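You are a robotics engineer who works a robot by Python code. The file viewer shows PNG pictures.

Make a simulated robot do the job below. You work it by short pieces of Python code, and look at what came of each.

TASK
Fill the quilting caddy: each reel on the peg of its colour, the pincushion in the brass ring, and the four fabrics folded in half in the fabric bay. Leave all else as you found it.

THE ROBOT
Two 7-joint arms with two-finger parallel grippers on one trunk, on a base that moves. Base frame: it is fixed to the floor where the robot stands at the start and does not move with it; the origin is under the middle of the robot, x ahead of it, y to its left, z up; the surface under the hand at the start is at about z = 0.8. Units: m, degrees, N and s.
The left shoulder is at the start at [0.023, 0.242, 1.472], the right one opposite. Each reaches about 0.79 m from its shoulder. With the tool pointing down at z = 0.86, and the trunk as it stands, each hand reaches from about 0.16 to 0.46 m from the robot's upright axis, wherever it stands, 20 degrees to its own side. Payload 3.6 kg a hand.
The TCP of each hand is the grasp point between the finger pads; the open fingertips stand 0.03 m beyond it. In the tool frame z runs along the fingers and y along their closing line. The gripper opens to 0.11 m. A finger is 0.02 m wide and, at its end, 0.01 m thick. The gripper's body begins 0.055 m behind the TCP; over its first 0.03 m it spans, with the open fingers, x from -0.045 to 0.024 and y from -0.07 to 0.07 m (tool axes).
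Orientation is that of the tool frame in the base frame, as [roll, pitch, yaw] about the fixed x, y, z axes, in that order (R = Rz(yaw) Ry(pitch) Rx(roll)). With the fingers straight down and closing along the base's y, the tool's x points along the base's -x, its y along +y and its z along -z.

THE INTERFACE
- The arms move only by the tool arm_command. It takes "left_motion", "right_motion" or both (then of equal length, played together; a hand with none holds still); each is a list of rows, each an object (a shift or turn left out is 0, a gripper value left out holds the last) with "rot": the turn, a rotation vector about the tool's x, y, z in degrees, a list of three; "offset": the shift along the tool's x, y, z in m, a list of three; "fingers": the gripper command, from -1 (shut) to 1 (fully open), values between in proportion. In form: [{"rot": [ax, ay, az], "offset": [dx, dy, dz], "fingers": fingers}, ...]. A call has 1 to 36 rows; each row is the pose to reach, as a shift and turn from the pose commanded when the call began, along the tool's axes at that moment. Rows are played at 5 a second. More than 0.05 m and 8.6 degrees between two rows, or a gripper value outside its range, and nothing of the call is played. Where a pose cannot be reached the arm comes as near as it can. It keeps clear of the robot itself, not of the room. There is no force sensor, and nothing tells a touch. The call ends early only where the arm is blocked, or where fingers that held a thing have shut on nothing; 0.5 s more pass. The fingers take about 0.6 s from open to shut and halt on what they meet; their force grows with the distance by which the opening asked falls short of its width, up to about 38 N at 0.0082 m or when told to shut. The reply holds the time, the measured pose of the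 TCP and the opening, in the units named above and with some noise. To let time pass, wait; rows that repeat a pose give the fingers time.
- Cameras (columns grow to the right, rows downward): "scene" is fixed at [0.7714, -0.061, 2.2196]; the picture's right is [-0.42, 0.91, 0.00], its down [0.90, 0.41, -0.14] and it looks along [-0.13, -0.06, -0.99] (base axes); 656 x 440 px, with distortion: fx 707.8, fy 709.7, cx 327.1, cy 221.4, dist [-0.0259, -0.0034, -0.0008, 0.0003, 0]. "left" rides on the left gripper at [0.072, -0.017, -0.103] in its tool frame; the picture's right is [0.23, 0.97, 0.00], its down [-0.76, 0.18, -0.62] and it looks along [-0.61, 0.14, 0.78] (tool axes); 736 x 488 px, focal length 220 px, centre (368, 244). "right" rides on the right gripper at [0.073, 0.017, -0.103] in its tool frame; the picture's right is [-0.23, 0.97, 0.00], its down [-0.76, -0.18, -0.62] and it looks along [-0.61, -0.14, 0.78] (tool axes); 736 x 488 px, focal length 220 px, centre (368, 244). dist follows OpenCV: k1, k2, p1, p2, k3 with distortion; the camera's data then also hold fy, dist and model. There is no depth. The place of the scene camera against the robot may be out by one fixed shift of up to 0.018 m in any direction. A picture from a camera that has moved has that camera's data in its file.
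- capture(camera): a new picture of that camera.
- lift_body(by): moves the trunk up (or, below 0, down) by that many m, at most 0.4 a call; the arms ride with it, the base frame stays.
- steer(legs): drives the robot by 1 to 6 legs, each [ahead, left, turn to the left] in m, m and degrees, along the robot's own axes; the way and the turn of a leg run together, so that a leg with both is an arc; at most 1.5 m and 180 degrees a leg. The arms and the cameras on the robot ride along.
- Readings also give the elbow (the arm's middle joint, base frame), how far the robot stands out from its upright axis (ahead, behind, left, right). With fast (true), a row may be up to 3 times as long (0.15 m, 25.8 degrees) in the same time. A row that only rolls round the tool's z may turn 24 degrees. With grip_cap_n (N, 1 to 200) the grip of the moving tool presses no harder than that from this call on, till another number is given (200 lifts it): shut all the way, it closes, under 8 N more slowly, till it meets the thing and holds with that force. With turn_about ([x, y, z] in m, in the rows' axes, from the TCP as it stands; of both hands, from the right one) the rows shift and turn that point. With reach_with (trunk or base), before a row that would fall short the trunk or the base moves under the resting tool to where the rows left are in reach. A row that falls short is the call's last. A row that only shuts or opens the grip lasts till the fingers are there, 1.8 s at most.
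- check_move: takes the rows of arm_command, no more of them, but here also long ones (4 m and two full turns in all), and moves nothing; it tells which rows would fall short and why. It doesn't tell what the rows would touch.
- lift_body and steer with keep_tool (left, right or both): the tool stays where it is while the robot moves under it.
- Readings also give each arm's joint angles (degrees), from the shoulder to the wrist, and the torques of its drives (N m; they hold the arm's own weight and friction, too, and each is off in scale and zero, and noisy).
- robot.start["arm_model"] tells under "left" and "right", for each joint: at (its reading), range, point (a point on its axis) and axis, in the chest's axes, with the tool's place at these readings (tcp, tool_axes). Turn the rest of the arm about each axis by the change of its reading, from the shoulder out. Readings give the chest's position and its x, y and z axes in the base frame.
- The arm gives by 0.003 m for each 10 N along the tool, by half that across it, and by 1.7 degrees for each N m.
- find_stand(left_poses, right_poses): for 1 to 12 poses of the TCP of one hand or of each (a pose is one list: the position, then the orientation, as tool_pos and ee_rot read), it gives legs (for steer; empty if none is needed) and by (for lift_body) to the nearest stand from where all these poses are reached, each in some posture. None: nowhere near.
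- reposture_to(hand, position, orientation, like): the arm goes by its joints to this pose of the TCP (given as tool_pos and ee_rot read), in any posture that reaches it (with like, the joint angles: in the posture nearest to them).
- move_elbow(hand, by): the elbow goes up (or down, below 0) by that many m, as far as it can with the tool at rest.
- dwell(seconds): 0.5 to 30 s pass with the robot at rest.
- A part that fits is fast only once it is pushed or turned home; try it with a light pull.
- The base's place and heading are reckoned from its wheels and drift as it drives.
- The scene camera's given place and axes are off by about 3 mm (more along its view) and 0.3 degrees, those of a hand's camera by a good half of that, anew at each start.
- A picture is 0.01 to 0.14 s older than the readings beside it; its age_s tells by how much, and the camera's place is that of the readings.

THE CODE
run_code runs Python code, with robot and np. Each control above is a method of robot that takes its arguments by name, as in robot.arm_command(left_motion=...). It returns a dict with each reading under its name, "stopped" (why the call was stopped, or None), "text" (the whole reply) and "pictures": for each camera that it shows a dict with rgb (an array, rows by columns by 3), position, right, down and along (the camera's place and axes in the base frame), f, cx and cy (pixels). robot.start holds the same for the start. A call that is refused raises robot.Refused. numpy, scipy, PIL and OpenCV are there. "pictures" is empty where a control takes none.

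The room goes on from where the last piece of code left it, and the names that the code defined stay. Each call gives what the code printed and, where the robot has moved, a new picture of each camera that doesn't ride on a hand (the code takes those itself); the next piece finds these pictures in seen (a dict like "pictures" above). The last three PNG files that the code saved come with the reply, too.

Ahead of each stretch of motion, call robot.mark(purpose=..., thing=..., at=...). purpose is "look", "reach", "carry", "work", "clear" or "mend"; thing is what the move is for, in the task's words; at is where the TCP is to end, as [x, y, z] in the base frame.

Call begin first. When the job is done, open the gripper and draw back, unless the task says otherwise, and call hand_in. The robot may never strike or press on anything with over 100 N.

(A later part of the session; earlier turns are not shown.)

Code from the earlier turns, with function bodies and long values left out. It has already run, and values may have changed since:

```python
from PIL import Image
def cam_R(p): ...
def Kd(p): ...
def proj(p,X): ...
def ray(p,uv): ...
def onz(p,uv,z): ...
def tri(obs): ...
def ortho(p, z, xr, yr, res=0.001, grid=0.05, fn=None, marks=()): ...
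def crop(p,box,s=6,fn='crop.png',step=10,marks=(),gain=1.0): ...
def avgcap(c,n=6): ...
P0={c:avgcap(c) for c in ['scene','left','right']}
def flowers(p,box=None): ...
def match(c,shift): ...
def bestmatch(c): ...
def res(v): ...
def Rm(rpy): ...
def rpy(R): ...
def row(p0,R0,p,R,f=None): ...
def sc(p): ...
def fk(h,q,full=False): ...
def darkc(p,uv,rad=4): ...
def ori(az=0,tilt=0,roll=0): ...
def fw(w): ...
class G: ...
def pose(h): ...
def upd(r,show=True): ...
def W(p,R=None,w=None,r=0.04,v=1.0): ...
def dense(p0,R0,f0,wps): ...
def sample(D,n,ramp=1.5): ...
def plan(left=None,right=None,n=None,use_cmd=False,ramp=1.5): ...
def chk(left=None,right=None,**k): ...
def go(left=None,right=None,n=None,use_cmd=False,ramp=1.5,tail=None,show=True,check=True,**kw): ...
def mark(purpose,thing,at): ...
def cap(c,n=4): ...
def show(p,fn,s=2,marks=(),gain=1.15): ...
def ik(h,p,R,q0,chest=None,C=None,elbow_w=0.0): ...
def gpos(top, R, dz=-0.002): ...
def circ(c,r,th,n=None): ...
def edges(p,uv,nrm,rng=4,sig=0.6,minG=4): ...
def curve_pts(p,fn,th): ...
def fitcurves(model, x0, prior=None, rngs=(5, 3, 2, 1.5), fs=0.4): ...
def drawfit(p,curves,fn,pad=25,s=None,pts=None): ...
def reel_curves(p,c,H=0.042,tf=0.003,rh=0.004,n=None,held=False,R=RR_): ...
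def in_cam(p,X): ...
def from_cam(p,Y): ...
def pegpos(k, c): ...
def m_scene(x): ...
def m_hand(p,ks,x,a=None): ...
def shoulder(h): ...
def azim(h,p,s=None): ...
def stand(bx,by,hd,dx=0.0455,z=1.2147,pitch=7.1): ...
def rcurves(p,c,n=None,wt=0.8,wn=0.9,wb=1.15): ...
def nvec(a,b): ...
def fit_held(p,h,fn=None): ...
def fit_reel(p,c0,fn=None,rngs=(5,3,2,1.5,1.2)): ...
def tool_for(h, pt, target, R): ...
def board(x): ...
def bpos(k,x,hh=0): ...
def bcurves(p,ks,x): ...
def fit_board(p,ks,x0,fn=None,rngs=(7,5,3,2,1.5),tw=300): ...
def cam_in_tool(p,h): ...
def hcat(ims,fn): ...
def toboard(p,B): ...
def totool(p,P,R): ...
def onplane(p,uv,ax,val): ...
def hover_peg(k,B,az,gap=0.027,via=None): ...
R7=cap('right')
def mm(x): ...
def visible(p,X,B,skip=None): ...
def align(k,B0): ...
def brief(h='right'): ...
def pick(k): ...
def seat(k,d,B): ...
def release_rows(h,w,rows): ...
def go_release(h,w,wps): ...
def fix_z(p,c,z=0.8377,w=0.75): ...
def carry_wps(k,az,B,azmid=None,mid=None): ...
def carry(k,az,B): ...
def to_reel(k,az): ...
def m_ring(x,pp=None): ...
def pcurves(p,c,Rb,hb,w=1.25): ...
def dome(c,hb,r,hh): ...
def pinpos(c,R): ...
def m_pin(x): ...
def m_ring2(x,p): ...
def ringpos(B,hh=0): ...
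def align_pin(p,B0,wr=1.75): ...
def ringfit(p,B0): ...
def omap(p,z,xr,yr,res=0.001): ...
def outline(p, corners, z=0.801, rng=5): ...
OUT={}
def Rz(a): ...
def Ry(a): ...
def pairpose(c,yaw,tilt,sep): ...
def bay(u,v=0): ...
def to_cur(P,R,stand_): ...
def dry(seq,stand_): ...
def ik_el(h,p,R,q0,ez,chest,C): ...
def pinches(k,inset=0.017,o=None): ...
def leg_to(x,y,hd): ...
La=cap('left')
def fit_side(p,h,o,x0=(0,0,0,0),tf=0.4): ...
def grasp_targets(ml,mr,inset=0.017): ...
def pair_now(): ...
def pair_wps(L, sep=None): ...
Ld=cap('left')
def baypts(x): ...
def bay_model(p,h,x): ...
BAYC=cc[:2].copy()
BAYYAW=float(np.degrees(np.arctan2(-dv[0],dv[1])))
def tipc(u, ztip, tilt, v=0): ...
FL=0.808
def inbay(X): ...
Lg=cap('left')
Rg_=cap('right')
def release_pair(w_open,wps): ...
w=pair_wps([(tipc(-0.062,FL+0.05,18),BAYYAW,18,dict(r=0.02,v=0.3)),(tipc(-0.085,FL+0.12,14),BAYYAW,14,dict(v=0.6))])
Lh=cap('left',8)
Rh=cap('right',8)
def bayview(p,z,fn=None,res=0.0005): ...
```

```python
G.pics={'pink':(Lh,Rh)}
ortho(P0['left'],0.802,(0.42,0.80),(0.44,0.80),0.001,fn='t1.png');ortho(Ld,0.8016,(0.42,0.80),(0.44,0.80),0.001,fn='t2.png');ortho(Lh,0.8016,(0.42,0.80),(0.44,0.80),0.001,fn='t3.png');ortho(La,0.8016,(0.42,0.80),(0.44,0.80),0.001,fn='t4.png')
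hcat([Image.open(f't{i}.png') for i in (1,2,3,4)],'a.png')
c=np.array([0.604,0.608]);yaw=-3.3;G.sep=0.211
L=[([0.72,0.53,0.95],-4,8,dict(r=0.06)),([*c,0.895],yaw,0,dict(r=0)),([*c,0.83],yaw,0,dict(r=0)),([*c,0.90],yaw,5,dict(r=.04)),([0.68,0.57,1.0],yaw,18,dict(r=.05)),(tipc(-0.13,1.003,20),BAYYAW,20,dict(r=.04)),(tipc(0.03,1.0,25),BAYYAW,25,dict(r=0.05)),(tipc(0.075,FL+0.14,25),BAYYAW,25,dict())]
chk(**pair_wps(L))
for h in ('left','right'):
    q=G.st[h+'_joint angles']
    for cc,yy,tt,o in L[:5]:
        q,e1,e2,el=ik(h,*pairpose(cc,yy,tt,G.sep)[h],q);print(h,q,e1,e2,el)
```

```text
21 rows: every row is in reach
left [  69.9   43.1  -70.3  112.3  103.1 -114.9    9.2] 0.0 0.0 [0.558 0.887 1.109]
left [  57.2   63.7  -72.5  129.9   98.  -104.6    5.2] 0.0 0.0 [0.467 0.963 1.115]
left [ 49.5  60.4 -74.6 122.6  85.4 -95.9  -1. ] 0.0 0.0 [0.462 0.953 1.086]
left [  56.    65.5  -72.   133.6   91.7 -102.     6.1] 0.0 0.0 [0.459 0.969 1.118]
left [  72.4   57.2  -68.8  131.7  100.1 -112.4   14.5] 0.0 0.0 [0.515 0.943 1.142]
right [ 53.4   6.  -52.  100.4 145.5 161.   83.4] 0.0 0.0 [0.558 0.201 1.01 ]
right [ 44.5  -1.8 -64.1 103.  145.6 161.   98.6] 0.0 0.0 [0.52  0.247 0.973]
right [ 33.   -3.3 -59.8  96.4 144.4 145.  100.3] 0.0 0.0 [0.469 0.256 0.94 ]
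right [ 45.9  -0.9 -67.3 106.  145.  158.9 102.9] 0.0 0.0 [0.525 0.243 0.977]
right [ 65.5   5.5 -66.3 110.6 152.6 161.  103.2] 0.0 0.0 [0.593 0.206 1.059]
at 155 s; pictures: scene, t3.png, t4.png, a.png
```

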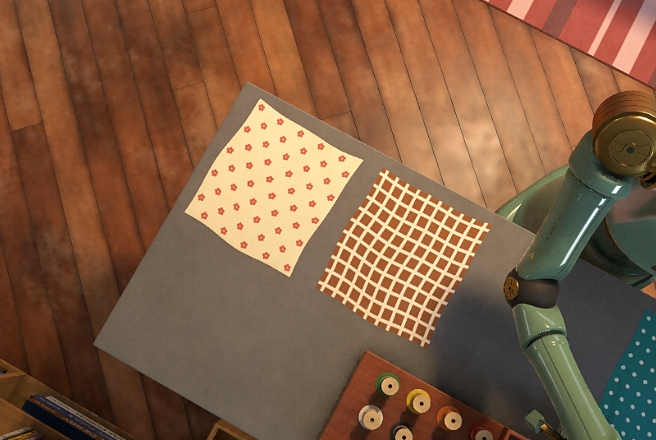

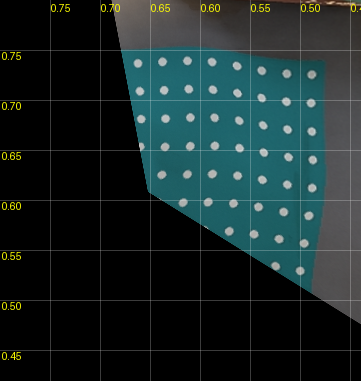

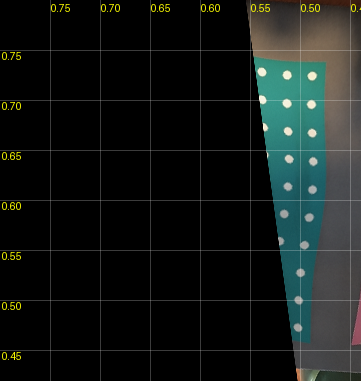

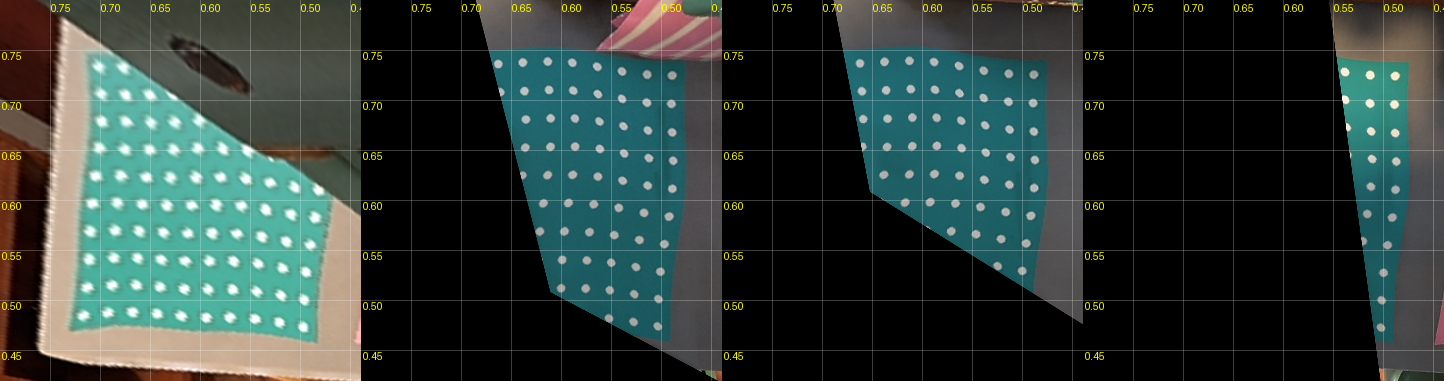

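```python
print(onz(P0['left'],[(622,243),(680,205),(735,168),(595,318),(680,402)],0).round(2))
print(onz(R7,[(585,245),(632,300)],0).round(2))
```

```text
[[0.78 1.87 0.  ]
 [0.47 1.94 0.  ]
 [0.24 1.98 0.  ]
 [1.54 2.43 0.  ]
 [3.11 5.61 0.  ]]
[[ 1.6   3.07 -0.  ]
 [ 2.73  7.08  0.  ]]
at 155 s; pictures: none, as the robot has not moved
```

```python
c=np.array([0.605,0.606]);yaw=-3.3
w=pair_wps([([0.70,0.55,0.945],-3.8,6,dict(r=0.06,w=0.045)),([*c,0.895],yaw,0,dict())],0.212)
mark('reach','teal dotted fabric',w['right'][-1]['p']-[0,0,0.065])
go(**w,show=False);brief('left');brief()
La=cap('left');Ra=cap('right')
hcat([crop(La,(140,40,600,300),2,None,step=20,gain=1.3),crop(Ra,(140,40,600,300),2,None,step=20,gain=1.3)],'a.png')
```

```text
t 156.9 left [0.6111, 0.7116, 0.8952] [-179.9, 0.0, 86.8] w 0.0436 q [55.9, 63.0, -70.7, 129.7, 98.5, -106.0, 5.7] el [0.467, 0.9621, 1.1111] None [0.3057, 0.4577, 1.215]
t 156.9 right [0.5987, 0.5006, 0.8959] [179.8, 0.2, -93.4] w 0.0443 q [43.2, -2.1, -62.5, 103.4, 140.1, 165.3, 93.0] el [0.514, 0.249, 0.9699] None [0.3057, 0.4577, 1.215]
at 157 s; pictures: scene, a.png
```

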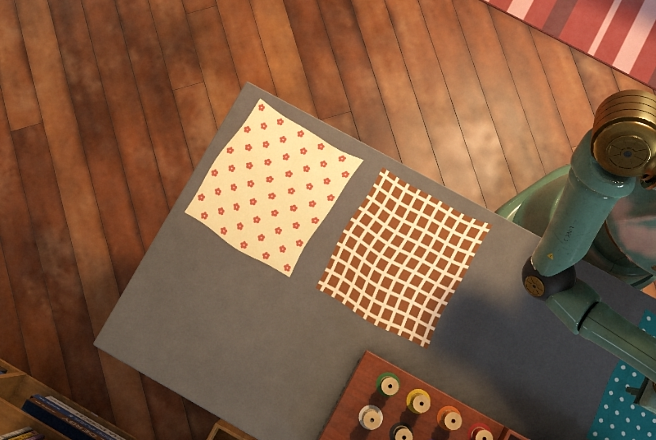

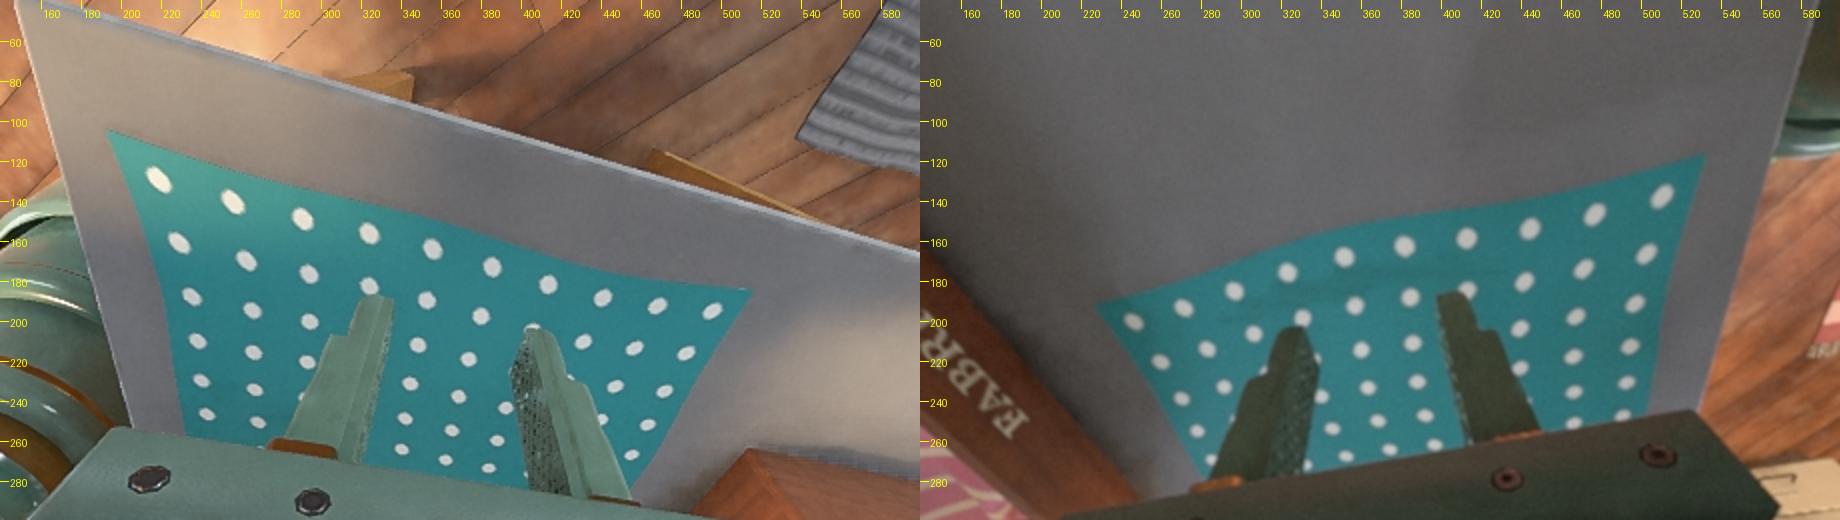

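```python
TPL=OUT['pink'];cT=np.mean([f(np.array([0.]))[0] for f in TPL],0)
def side_from_corners(p,h,near_uv,far_uv,z):
    # start the template from two corner pixels, then fit it
    a,b=onz(p,[near_uv,far_uv],z)
    e=TPL[3] if h=='left' else TPL[1];n0,f0=(e(np.array([0.]))[0],e(np.array([1.]))[0]) if h=='left' else (e(np.array([1.]))[0],e(np.array([0.]))[0])
    dy=np.degrees(np.arctan2(*(b-a)[1::-1])-np.arctan2(*(f0-n0)[1::-1]))
    sh=(a+b)/2-(Rz(dy)@((n0+f0)/2-cT)+cT);print(h,'edge length',np.linalg.norm(b-a).round(4),'corner mid',((a+b)/2).round(4))
    return fit_side(p,h,TPL,(*sh,dy/573))
ml,i1=side_from_corners(La,'left',(192.5,103.5),(516,185),0.8016);mr,i2=side_from_corners(Ra,'right',(532,116),(226,191),0.7952)
hcat([i1,i2],'a.png')
gt,yaw=grasp_targets(ml,mr);print(yaw,gt['left'][0],gt['right'][0])
```

```text
left edge length 0.2809 corner mid [0.6096 0.7338 0.8016]
left shift [ 18.  296.9   0. ] yaw 3.05 res 0.12 mid [0.6094 0.7296 0.801 ]
right edge length 0.2805 corner mid [0.5978 0.4892 0.7952]
right shift [ 17.4 304.3  -5.8] yaw 3.39 res 0.1 mid [0.5974 0.4837 0.7952]
-2.7988768768639183 [0.60854692 0.71264485 0.83100722] [0.59818303 0.50065463 0.82522654]
at 157 s; pictures: a.png
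```

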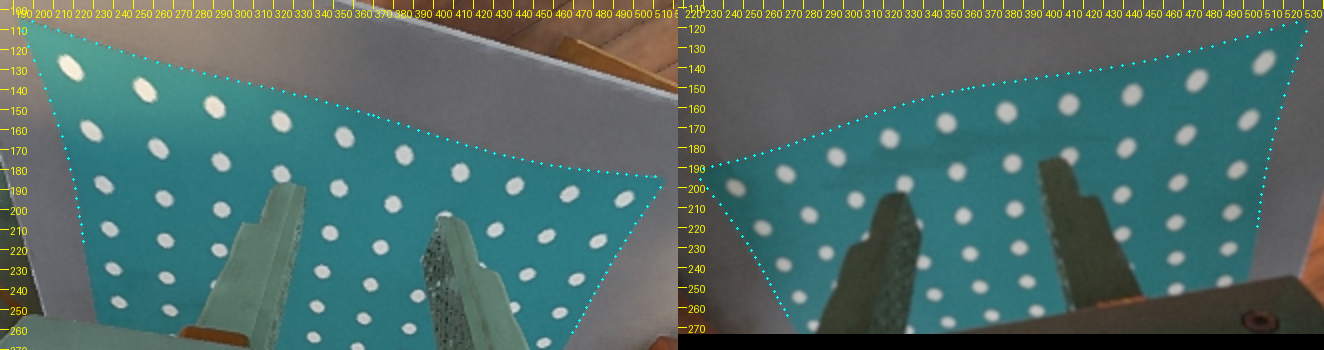

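```python
DZ={'left':0.0301,'right':0.0356}
def pinch(name,ml,mr,press=0.0045,w0=0.045):
    u=(ml-mr)[:2];u/=np.linalg.norm(u);yaw=np.degrees(np.arctan2(-u[0],u[1]));u=np.r_[u,0]
    gt={'left':(ml-u*0.020+[0,0,DZ['left']],Rz(yaw)@ori(-90)),'right':(mr+u*0.017+[0,0,DZ['right']],Rz(yaw)@ori(90))}
    mark('reach',name,gt['right'][0])
    out,ends=plan(**{h:[W(gt[h][0]+[0,0,0.012],gt[h][1],w0,r=0.008,v=0.7),W(gt[h][0]-[0,0,press],v=0.17)] for h in gt})
    for h in gt:
        p0,R0=pose(h);t,R=ends[h][:2]
        for dz,w in ((-0.0004,w0),(0,w0*0.72),(0.0004,w0*0.45),(0.0008,w0*0.2),(0.0012,0.0),(0.0012,0.0)):
            out[h+'_motion'].append(row(p0,R0,t+[0,0,dz],R,fw(w)))
        G.cmd[h]=(t+[0,0,0.0012],R);G.f[h]=-1
    t=robot.check_move(**out)['text']
    if 'fall short' in t: raise RuntimeError(t)
    upd(robot.arm_command(**out),False)
    for h in gt: brief(h);print('  lag mm',((pose(h)[0]-G.cmd[h][0])*1000).round(1))
    G.sep=np.linalg.norm((pose('left')[0]-pose('right')[0])[:2])
    Lb=cap('left');Rb=cap('right')
    hcat([crop(Lb,(130,100,590,300),2,None,step=20,gain=1.3),crop(Rb,(130,100,590,300),2,None,step=20,gain=1.3)],'a.png')
    hcat([crop(Lb,(320,160,470,240),6,None,gain=1.3),crop(Rb,(290,160,440,240),6,None,gain=1.3)],'b.png')
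    return Lb,Rb
Lb,Rb=pinch('teal dotted fabric',ml,mr)
```

```text
t 160.5 left [0.6077, 0.7086, 0.8318] [179.9, 0.0, 87.3] w 0.0025 q [47.7, 59.5, -72.5, 123.1, 85.5, -97.7, 0.7] el [0.4608, 0.951, 1.081] None [0.3042, 0.4574, 1.2156]
  lag mm [-0.7 -1.   4. ]
t 160.5 right [0.5974, 0.5015, 0.8319] [179.9, -0.1, -92.6] w 0.0022 q [30.9, -4.7, -57.3, 96.5, 139.0, 147.8, 94.5] el [0.46, 0.2621, 0.9368] None [0.3042, 0.4574, 1.2156]
  lag mm [-0.8  0.8  4.4]
at 161 s; pictures: scene, a.png, b.png
```

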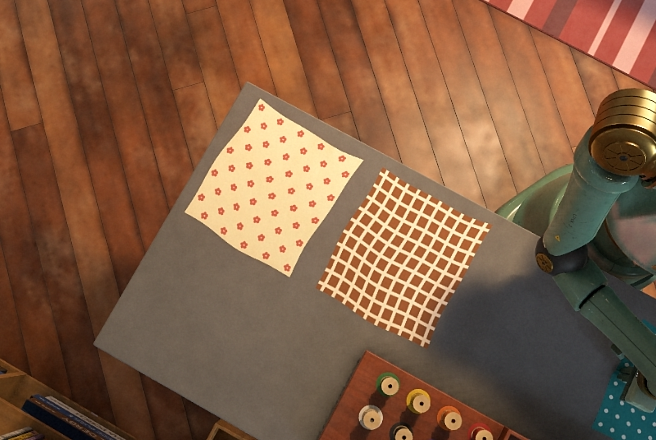

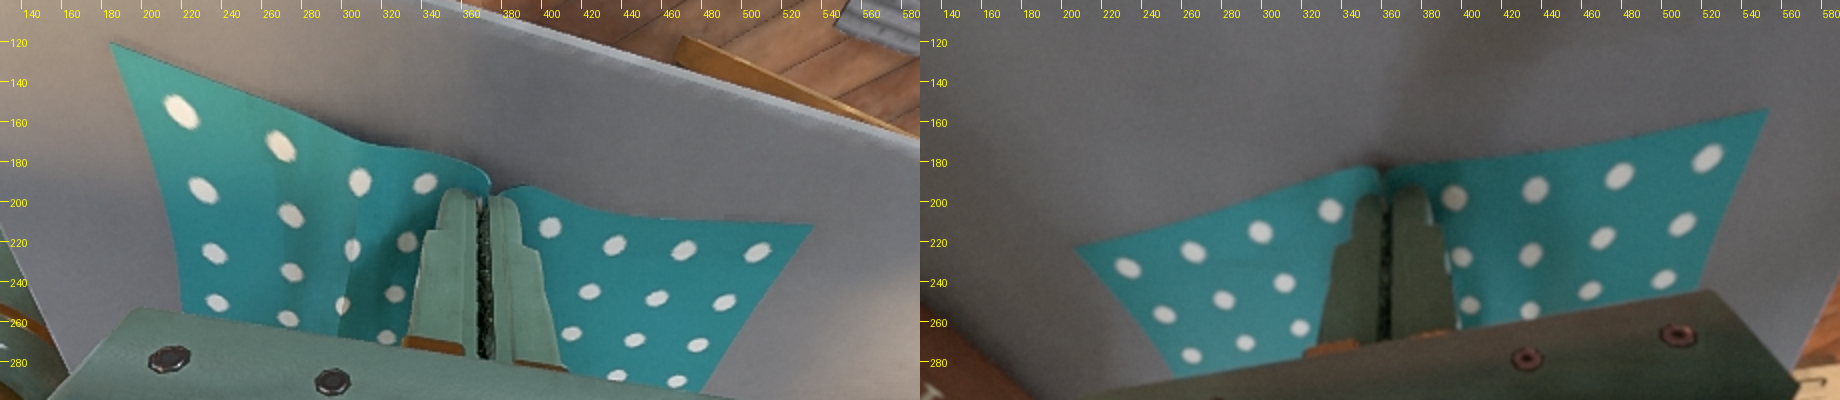

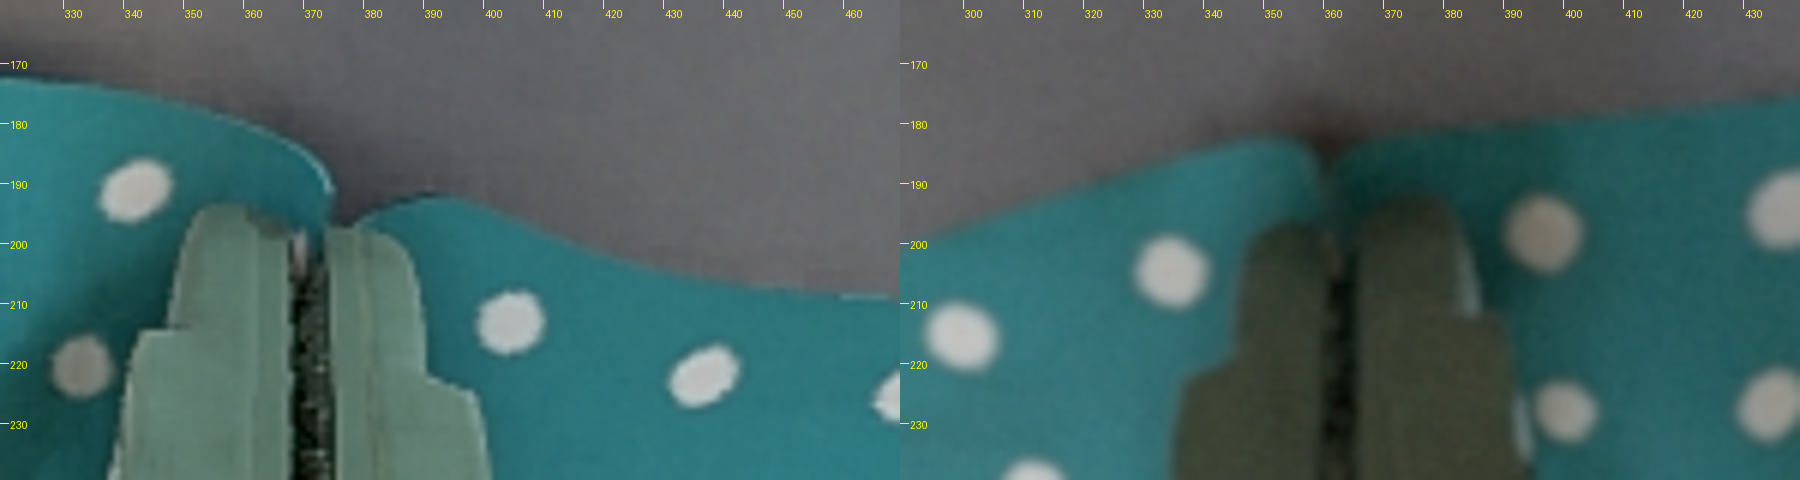

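```python
print('near wall inner edge',inbay(onz(Lg,[(299,166),(296,260)],0.8595)),inbay(onz(Rg_,[(421,149),(434,255)],0.8535)))
print('far wall inner edge',inbay(onz(Lg,[(604,193),(498,297)],0.8595)),inbay(onz(Rg_,[(128,190),(215,290)],0.8535)))
c,yaw=pair_now();G.sep-=0.002
L=[(c+[0,0,0.08],yaw,5,dict(v=0.4,r=.05)),([0.67,0.575,1.012],yaw,18,dict(v=0.5,r=.06)),(tipc(-0.13,1.005,20),BAYYAW,20,dict(r=.05,v=0.6)),(tipc(0.02,1.0,25),BAYYAW,25,dict(r=0.05,v=0.6)),(tipc(0.066,FL+0.142,25),BAYYAW,25,dict(v=0.35))]
w=pair_wps(L);mark('carry','teal dotted fabric',w['right'][-1]['p'])
go(**w,show=False);brief('left');brief()
Le=cap('left');Re=cap('right')
hcat([crop(Le,(100,40,560,320),2,None,step=20,gain=1.3),crop(Re,(180,40,640,320),2,None,step=20,gain=1.3)],'a.png')
```

```text
near wall inner edge [[-0.1038  0.1455]
 [-0.1034  0.0982]] [[-0.0986 -0.1493]
 [-0.1008 -0.0962]]
far wall inner edge [[0.1006 0.1492]
 [0.0939 0.0314]] [[ 0.1128 -0.1483]
 [ 0.1341 -0.0288]]
t 166.0 left [0.9668, 0.5686, 0.9727] [155.3, 0.0, 85.5] w 0.0022 q [79.6, 8.4, -61.5, 46.5, 73.3, -88.0, -34.1] el [0.6329, 0.7131, 1.1331] None [0.3059, 0.4575, 1.2153]
t 166.0 right [0.9518, 0.3631, 0.974] [-154.9, -0.1, -94.6] w 0.0022 q [68.0, -12.7, -13.5, 45.4, 145.4, 100.6, 80.7] el [0.6, 0.285, 1.0913] None [0.3059, 0.4575, 1.2153]
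at 166 s; pictures: scene, a.png
```

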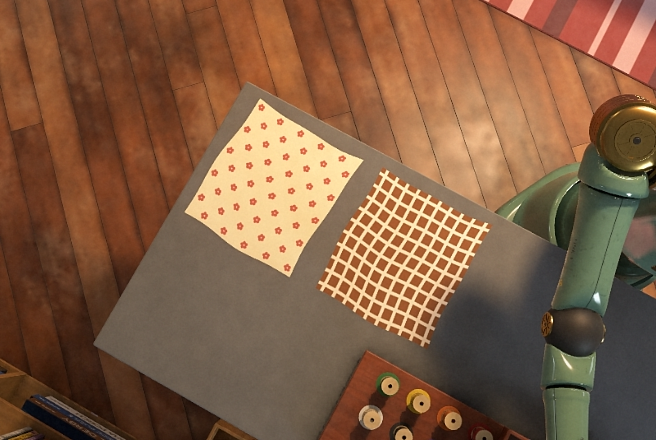

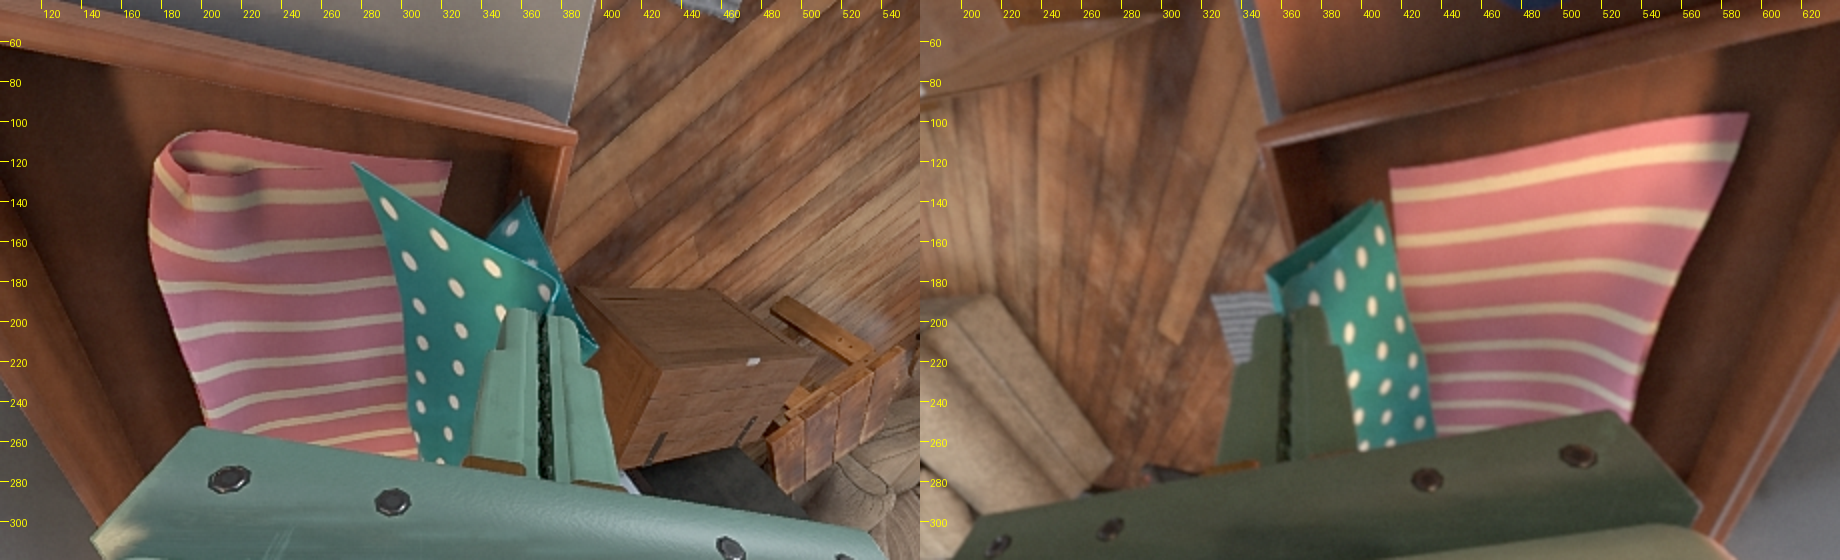

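```python
hcat([crop(Le,(255,100,420,280),5,None,gain=1.4),crop(Re,(335,120,450,270),6,None,gain=1.4)],'a.png')
def hang(h,p,uvs,Ls=(0.115,0.125)):
    P,R=pose(h);tip=P+R[:,2]*0.03
    for uv in uvs:
        v=ray(p,uv)[0]
        for L in Ls:
            o=p['position']-tip;s=-o@v+np.sqrt((o@v)**2-o@o+L*L);X=p['position']+v*s;print(h,uv,L,inbay(X),round(X[2],4))
hang('left',Le,[(275,120),(361,136)]);hang('right',Re,[(408,139)])
```

```text
left (275, 120) 0.115 [[0.0203 0.1254]] 0.8427
left (275, 120) 0.125 [[0.0217 0.1226]] 0.8305
left (361, 136) 0.115 [[0.1029 0.1209]] 0.8381
left (361, 136) 0.125 [[0.1075 0.1186]] 0.8286
right (408, 139) 0.115 [[ 0.0714 -0.1128]] 0.8322
right (408, 139) 0.125 [[ 0.0748 -0.11  ]] 0.8222
at 166 s; pictures: a.png
```

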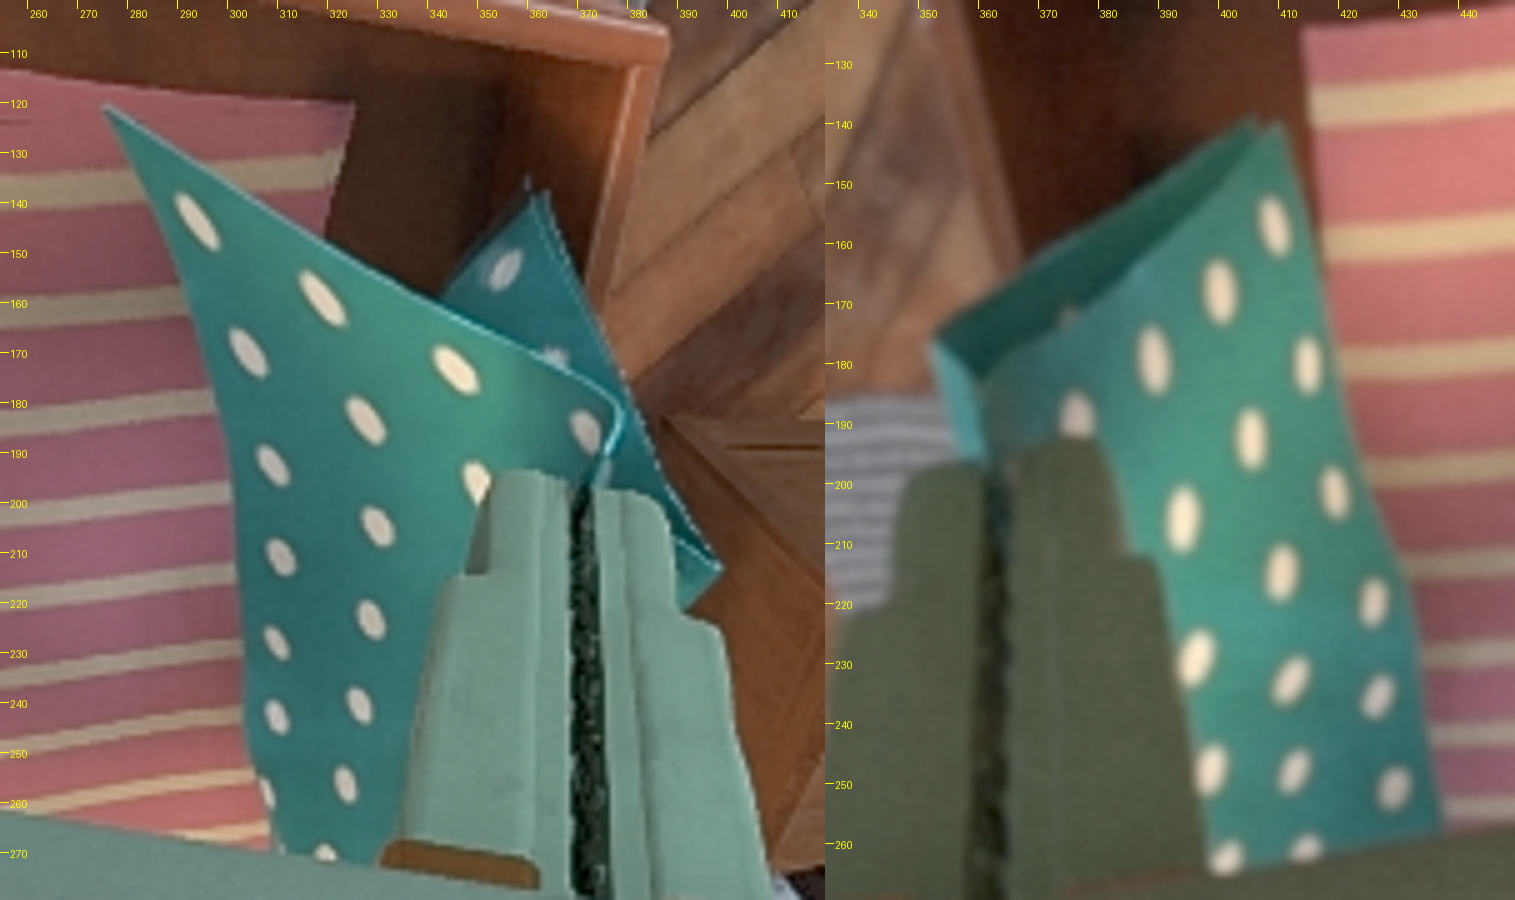

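```python
r=robot.capture(camera='left');print(r['text']);L1_=r['pictures']['left']
Le=cap('left',3);Re=cap('right',3)
hcat([crop(L1_,(255,100,420,280),4,None,gain=1.4),crop(Le,(255,100,420,280),4,None,gain=1.4),crop(Re,(335,120,450,270),4,None,gain=1.4)],'a.png')
for u,tl,zt in [(0.10,30,0.125),(0.10,35,0.125),(0.11,40,0.125),(0.15,45,0.17),(0.16,50,0.17)]:
    print(u,tl,end=' ');chk(**pair_wps([(tipc(u,FL+zt,tl),BAYYAW,tl,dict())]))
```

```text
taken
0.1 30 3 rows: every row is in reach
0.1 35 3 rows: every row is in reach
0.11 40 4 rows: every row is in reach
0.15 45 5 rows: every row is in reach
0.16 50 5 rows: every row is in reach
at 166 s; pictures: scene, a.png
```

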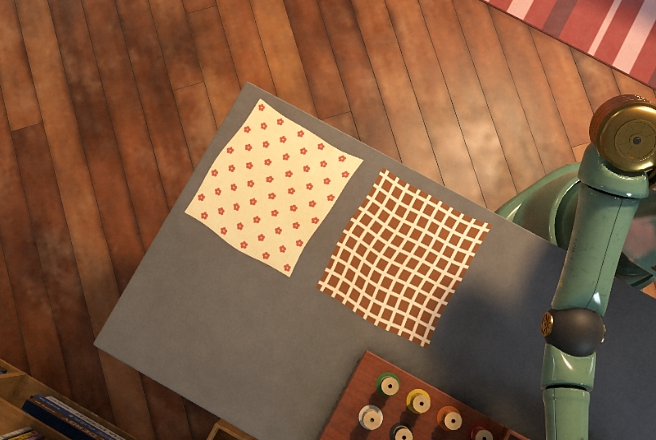

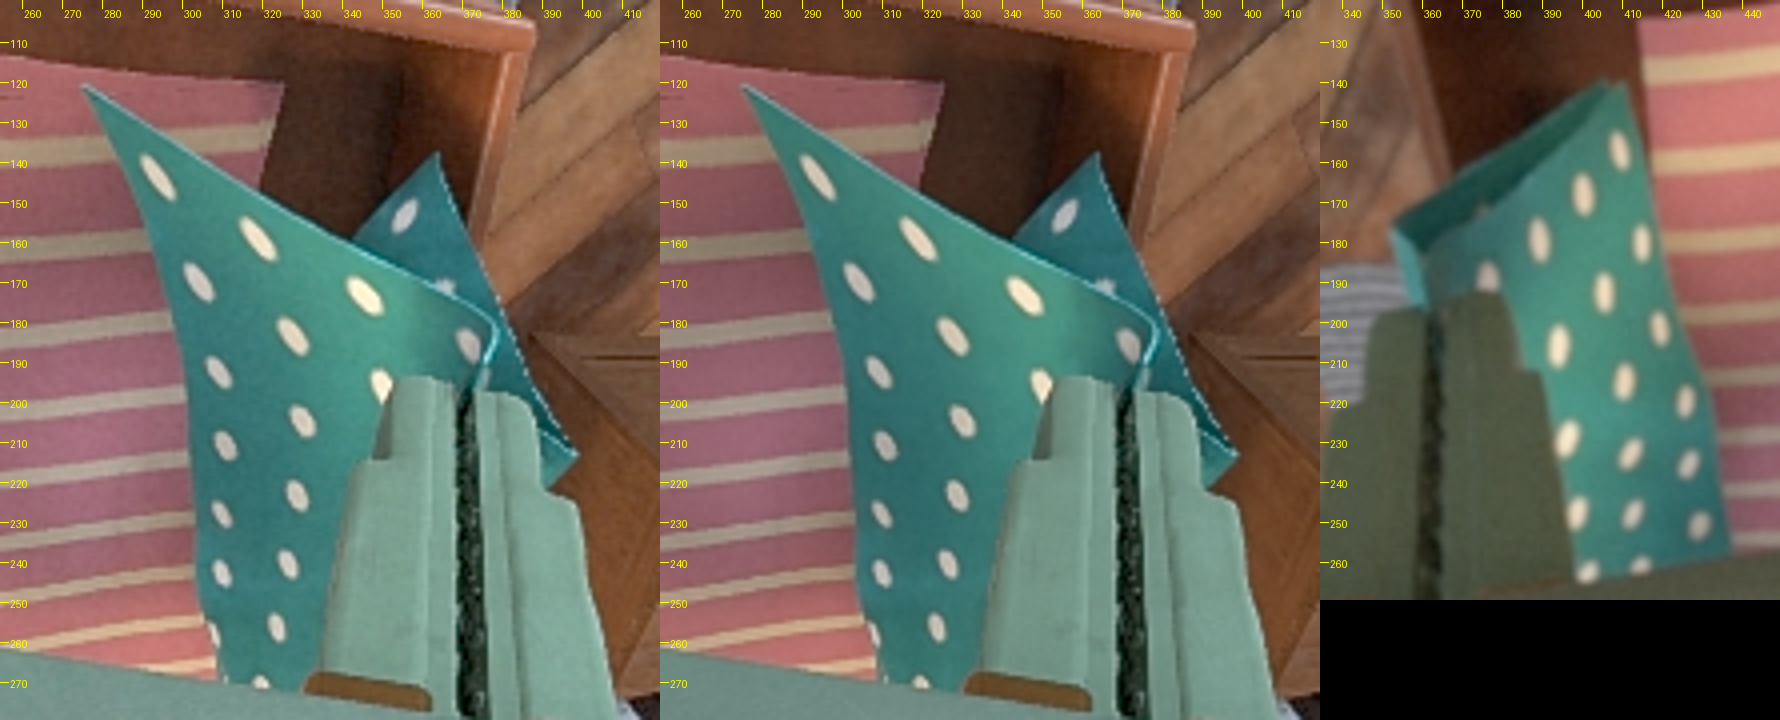

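```python
L=[(tipc(0.075,FL+0.195,32),BAYYAW,32,dict(r=0.03,v=0.6)),(tipc(0.165,FL+0.195,50),BAYYAW,50,dict(r=0.025,v=0.6)),(tipc(0.168,FL+0.135,50),BAYYAW,50,dict(r=0.02,v=0.4)),(tipc(0.095,FL+0.108,38),BAYYAW,38,dict(v=0.45))]
w=pair_wps(L);chk(**w)
for h in ('left','right'):
    q=G.st[h+'_joint angles']
    for cc,yy,tt,o in L:
        q,e1,e2,el=ik(h,*pairpose(cc,yy,tt,G.sep)[h],q);print(h,q,e1,e2,el)
```

```text
14 rows: right hand would fall short: row 9 (row 9: the arm is stretched; short by 0.009 m and 0.0 degrees; another posture of the arm reaches the last pose; with reach_with the robot looks for a place from which the rows are in reach)
left [ 81.4  12.5 -60.9  57.   71.1 -89.9 -28.4] 0.0 0.0 [0.634 0.735 1.143]
left [ 85.3   1.6 -68.2  27.9  55.4 -51.  -45. ] 0.0 0.0 [0.638 0.674 1.16 ]
left [ 82.8  -5.6 -70.9  11.1  57.2 -36.9 -55.2] 0.0058 0.3 [0.63  0.634 1.146]
left [ 83.   -9.7 -41.7   5.   43.4 -52.6 -61.3] 0.0275 2.3 [0.629 0.621 1.16 ]
right [ 67.9 -11.8 -15.7  55.  143.2 104.5  79.3] 0.0 0.0 [0.601 0.281 1.09 ]
right [ 78.  -14.5  -9.4  24.8 148.5  58.3 101. ] 0.0 0.0 [0.616 0.292 1.142]
right [ 78.9 -14.7 -11.6  11.1 150.4  43.4 111.8] 0.0075 0.5 [0.616 0.294 1.147]
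right [ 82.  -17.2  -0.4   5.  143.6  55.8 103.9] 0.0239 2.1 [0.617 0.301 1.164]
at 166 s; pictures: scene
```

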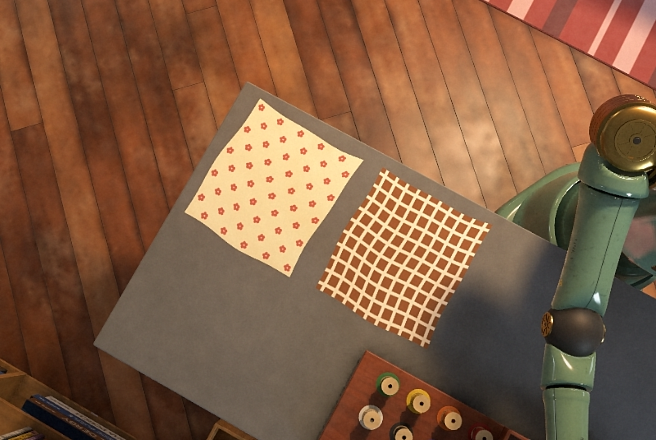

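```python
L=[(tipc(0.075,FL+0.195,34),BAYYAW,34,dict(r=0.03,v=0.6)),(tipc(0.162,FL+0.195,54),BAYYAW,54,dict(r=0.022,v=0.6)),(tipc(0.158,FL+0.14,55),BAYYAW,55,dict(r=0.02,v=0.4)),(tipc(0.095,FL+0.108,42),BAYYAW,42,dict(v=0.45))]
w=pair_wps(L);mark('work','teal dotted fabric',w['right'][-1]['p'])
go(**w,show=False);brief('left');brief()
Lf=cap('left',3);Rf=cap('right',3)
hcat([crop(Lf,(60,0,520,300),2,None,step=20,gain=1.3),crop(Rf,(220,0,680,300),2,None,step=20,gain=1.3)],'a.png')
```

```text
t 169.8 left [0.9879, 0.5684, 0.9372] [137.6, -0.1, 85.8] w 0.0022 q [72.4, 12.8, -66.4, 54.6, 50.9, -65.3, -29.7] el [0.6179, 0.7349, 1.095] None [0.3058, 0.4575, 1.2156]
t 169.8 right [0.9726, 0.3631, 0.9381] [-138.1, 0.1, -93.8] w 0.0022 q [56.9, -13.3, -12.3, 52.5, 144.6, 75.9, 91.2] el [0.571, 0.288, 1.041] None [0.3058, 0.4575, 1.2156]
at 170 s; pictures: scene, a.png
```

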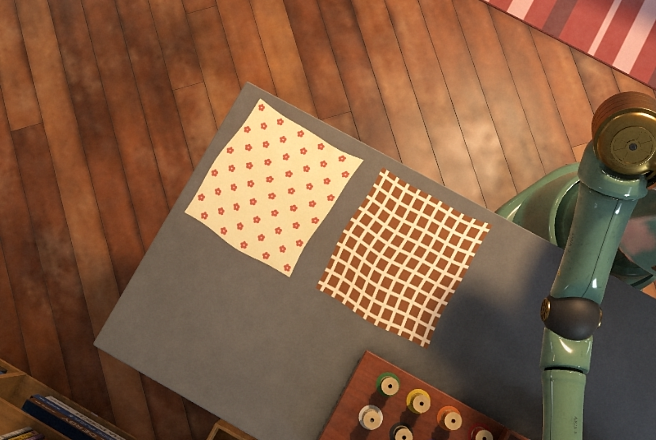

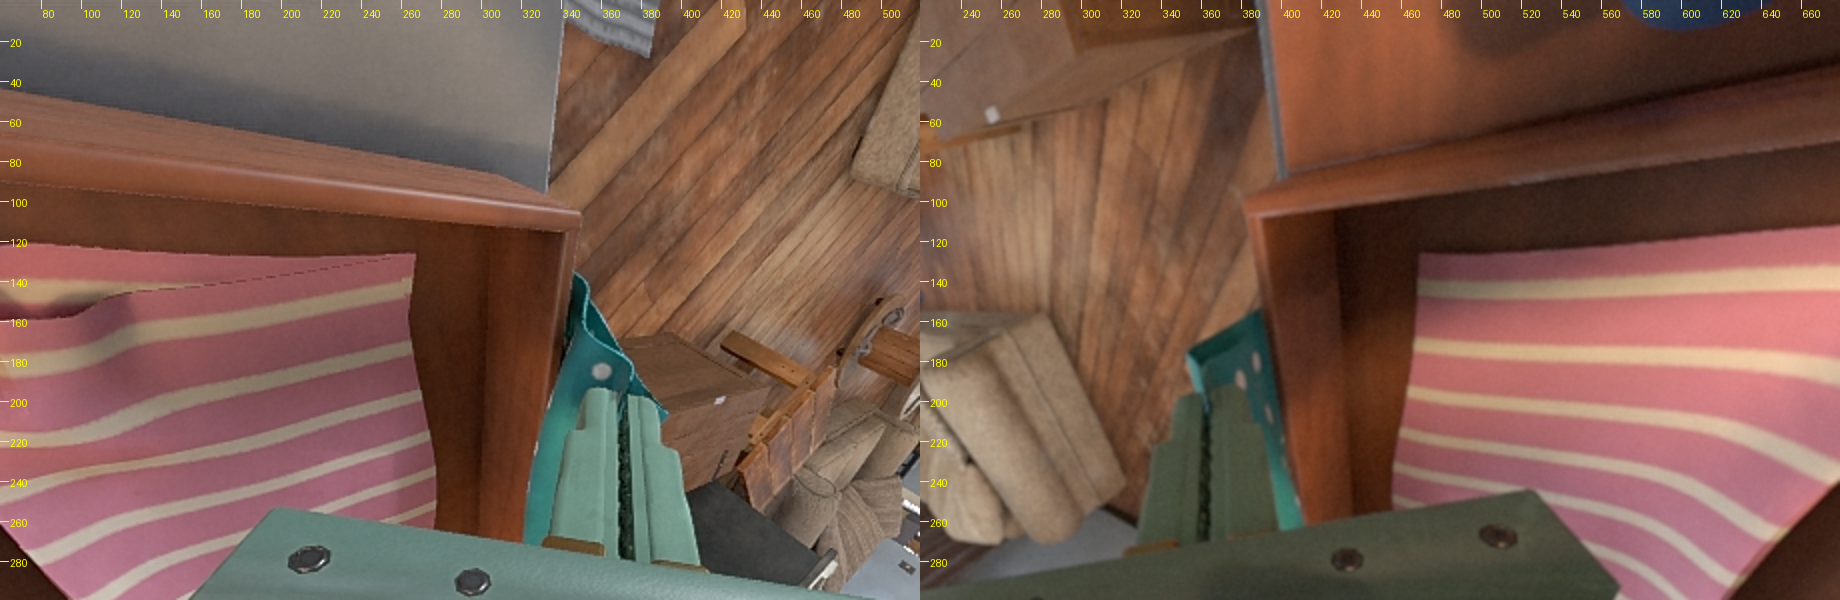

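```python
L=[(tipc(0.04,FL+0.088,32),BAYYAW,32,dict(r=0.02,v=0.35)),(tipc(-0.022,FL+0.062,21),BAYYAW,21,dict(r=0.02,v=0.3)),(tipc(-0.06,FL+0.022,16),BAYYAW,16,dict(v=0.25))]
w=pair_wps(L);mark('work','teal dotted fabric',w['right'][-1]['p'])
go(**w,show=False);brief('left');brief()
Lg=cap('left',3);Rg_=cap('right',3)
hcat([crop(Lg,(260,110,620,320),2,None,step=20,gain=1.4),crop(Rg_,(110,110,470,320),2,None,step=20,gain=1.4)],'a.png')
```

```text
t 173.2 left [0.8452, 0.5784, 0.86] [164.3, 0.1, 86.0] w 0.0022 q [62.4, 21.6, -65.6, 76.7, 74.6, -96.1, -15.2] el [0.5851, 0.7841, 1.0529] None [0.3058, 0.4576, 1.2154]
t 173.2 right [0.8299, 0.3742, 0.8586] [-163.9, -0.1, -94.4] w 0.0022 q [41.4, -9.1, -21.2, 73.9, 138.8, 116.0, 77.1] el [0.516, 0.2711, 0.9758] None [0.3058, 0.4576, 1.2154]
at 173 s; pictures: scene, a.png
```

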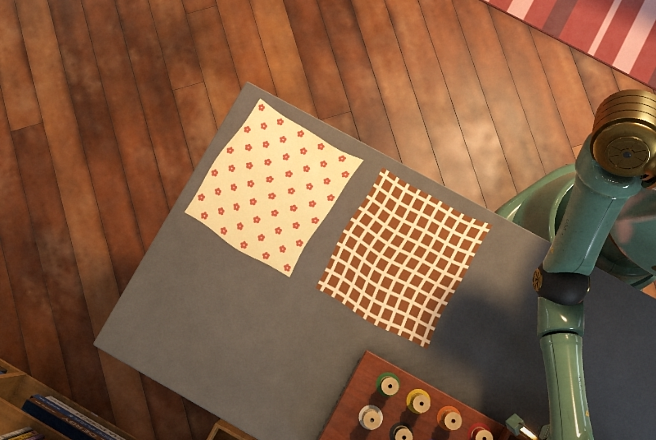

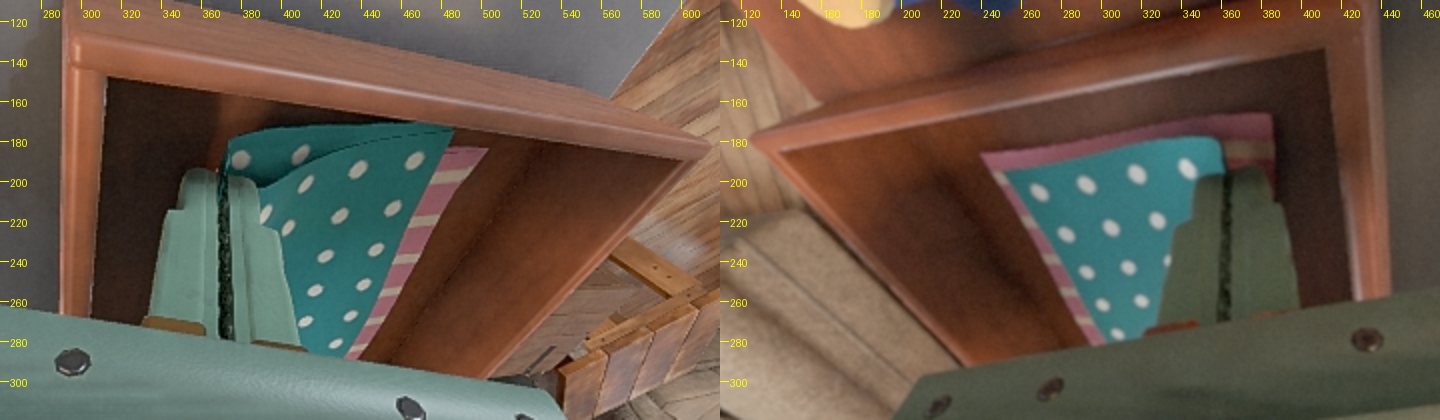

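```python
w=pair_wps([(tipc(-0.068,FL+0.06,16),BAYYAW,16,dict(r=0.02,v=0.3)),(tipc(-0.09,FL+0.125,13),BAYYAW,13,dict(v=0.6))])
mark('clear','teal dotted fabric',w['right'][-1]['p'])
release_pair(0.022,w)
Lh=cap('left',6);Rh=cap('right',6);G.pics['teal']=(Lh,Rh)
hcat([crop(Lh,(335,120,495,290),5,None,gain=1.3),crop(Rh,(245,115,405,285),5,None,gain=1.3)],'a.png')
hcat([bayview(Lh,0.815),bayview(Rh,0.809)],'b.png')
```

```text
t 175.6 left [0.8162, 0.5803, 0.9626] [166.7, 0.1, 85.5] w 0.022 q [71.9, 27.2, -65.8, 91.3, 94.8, -114.6, 0.3] el [0.5999, 0.8121, 1.1007] None [0.3059, 0.4575, 1.2153]
t 175.6 right [0.8011, 0.3756, 0.9624] [-166.8, 0.0, -94.4] w 0.022 q [51.8, 0.6, -34.0, 88.3, 135.3, 151.7, 67.1] el [0.5569, 0.223, 1.0091] None [0.3059, 0.4575, 1.2153]
at 176 s; pictures: scene, a.png, t0.png, b.png
```

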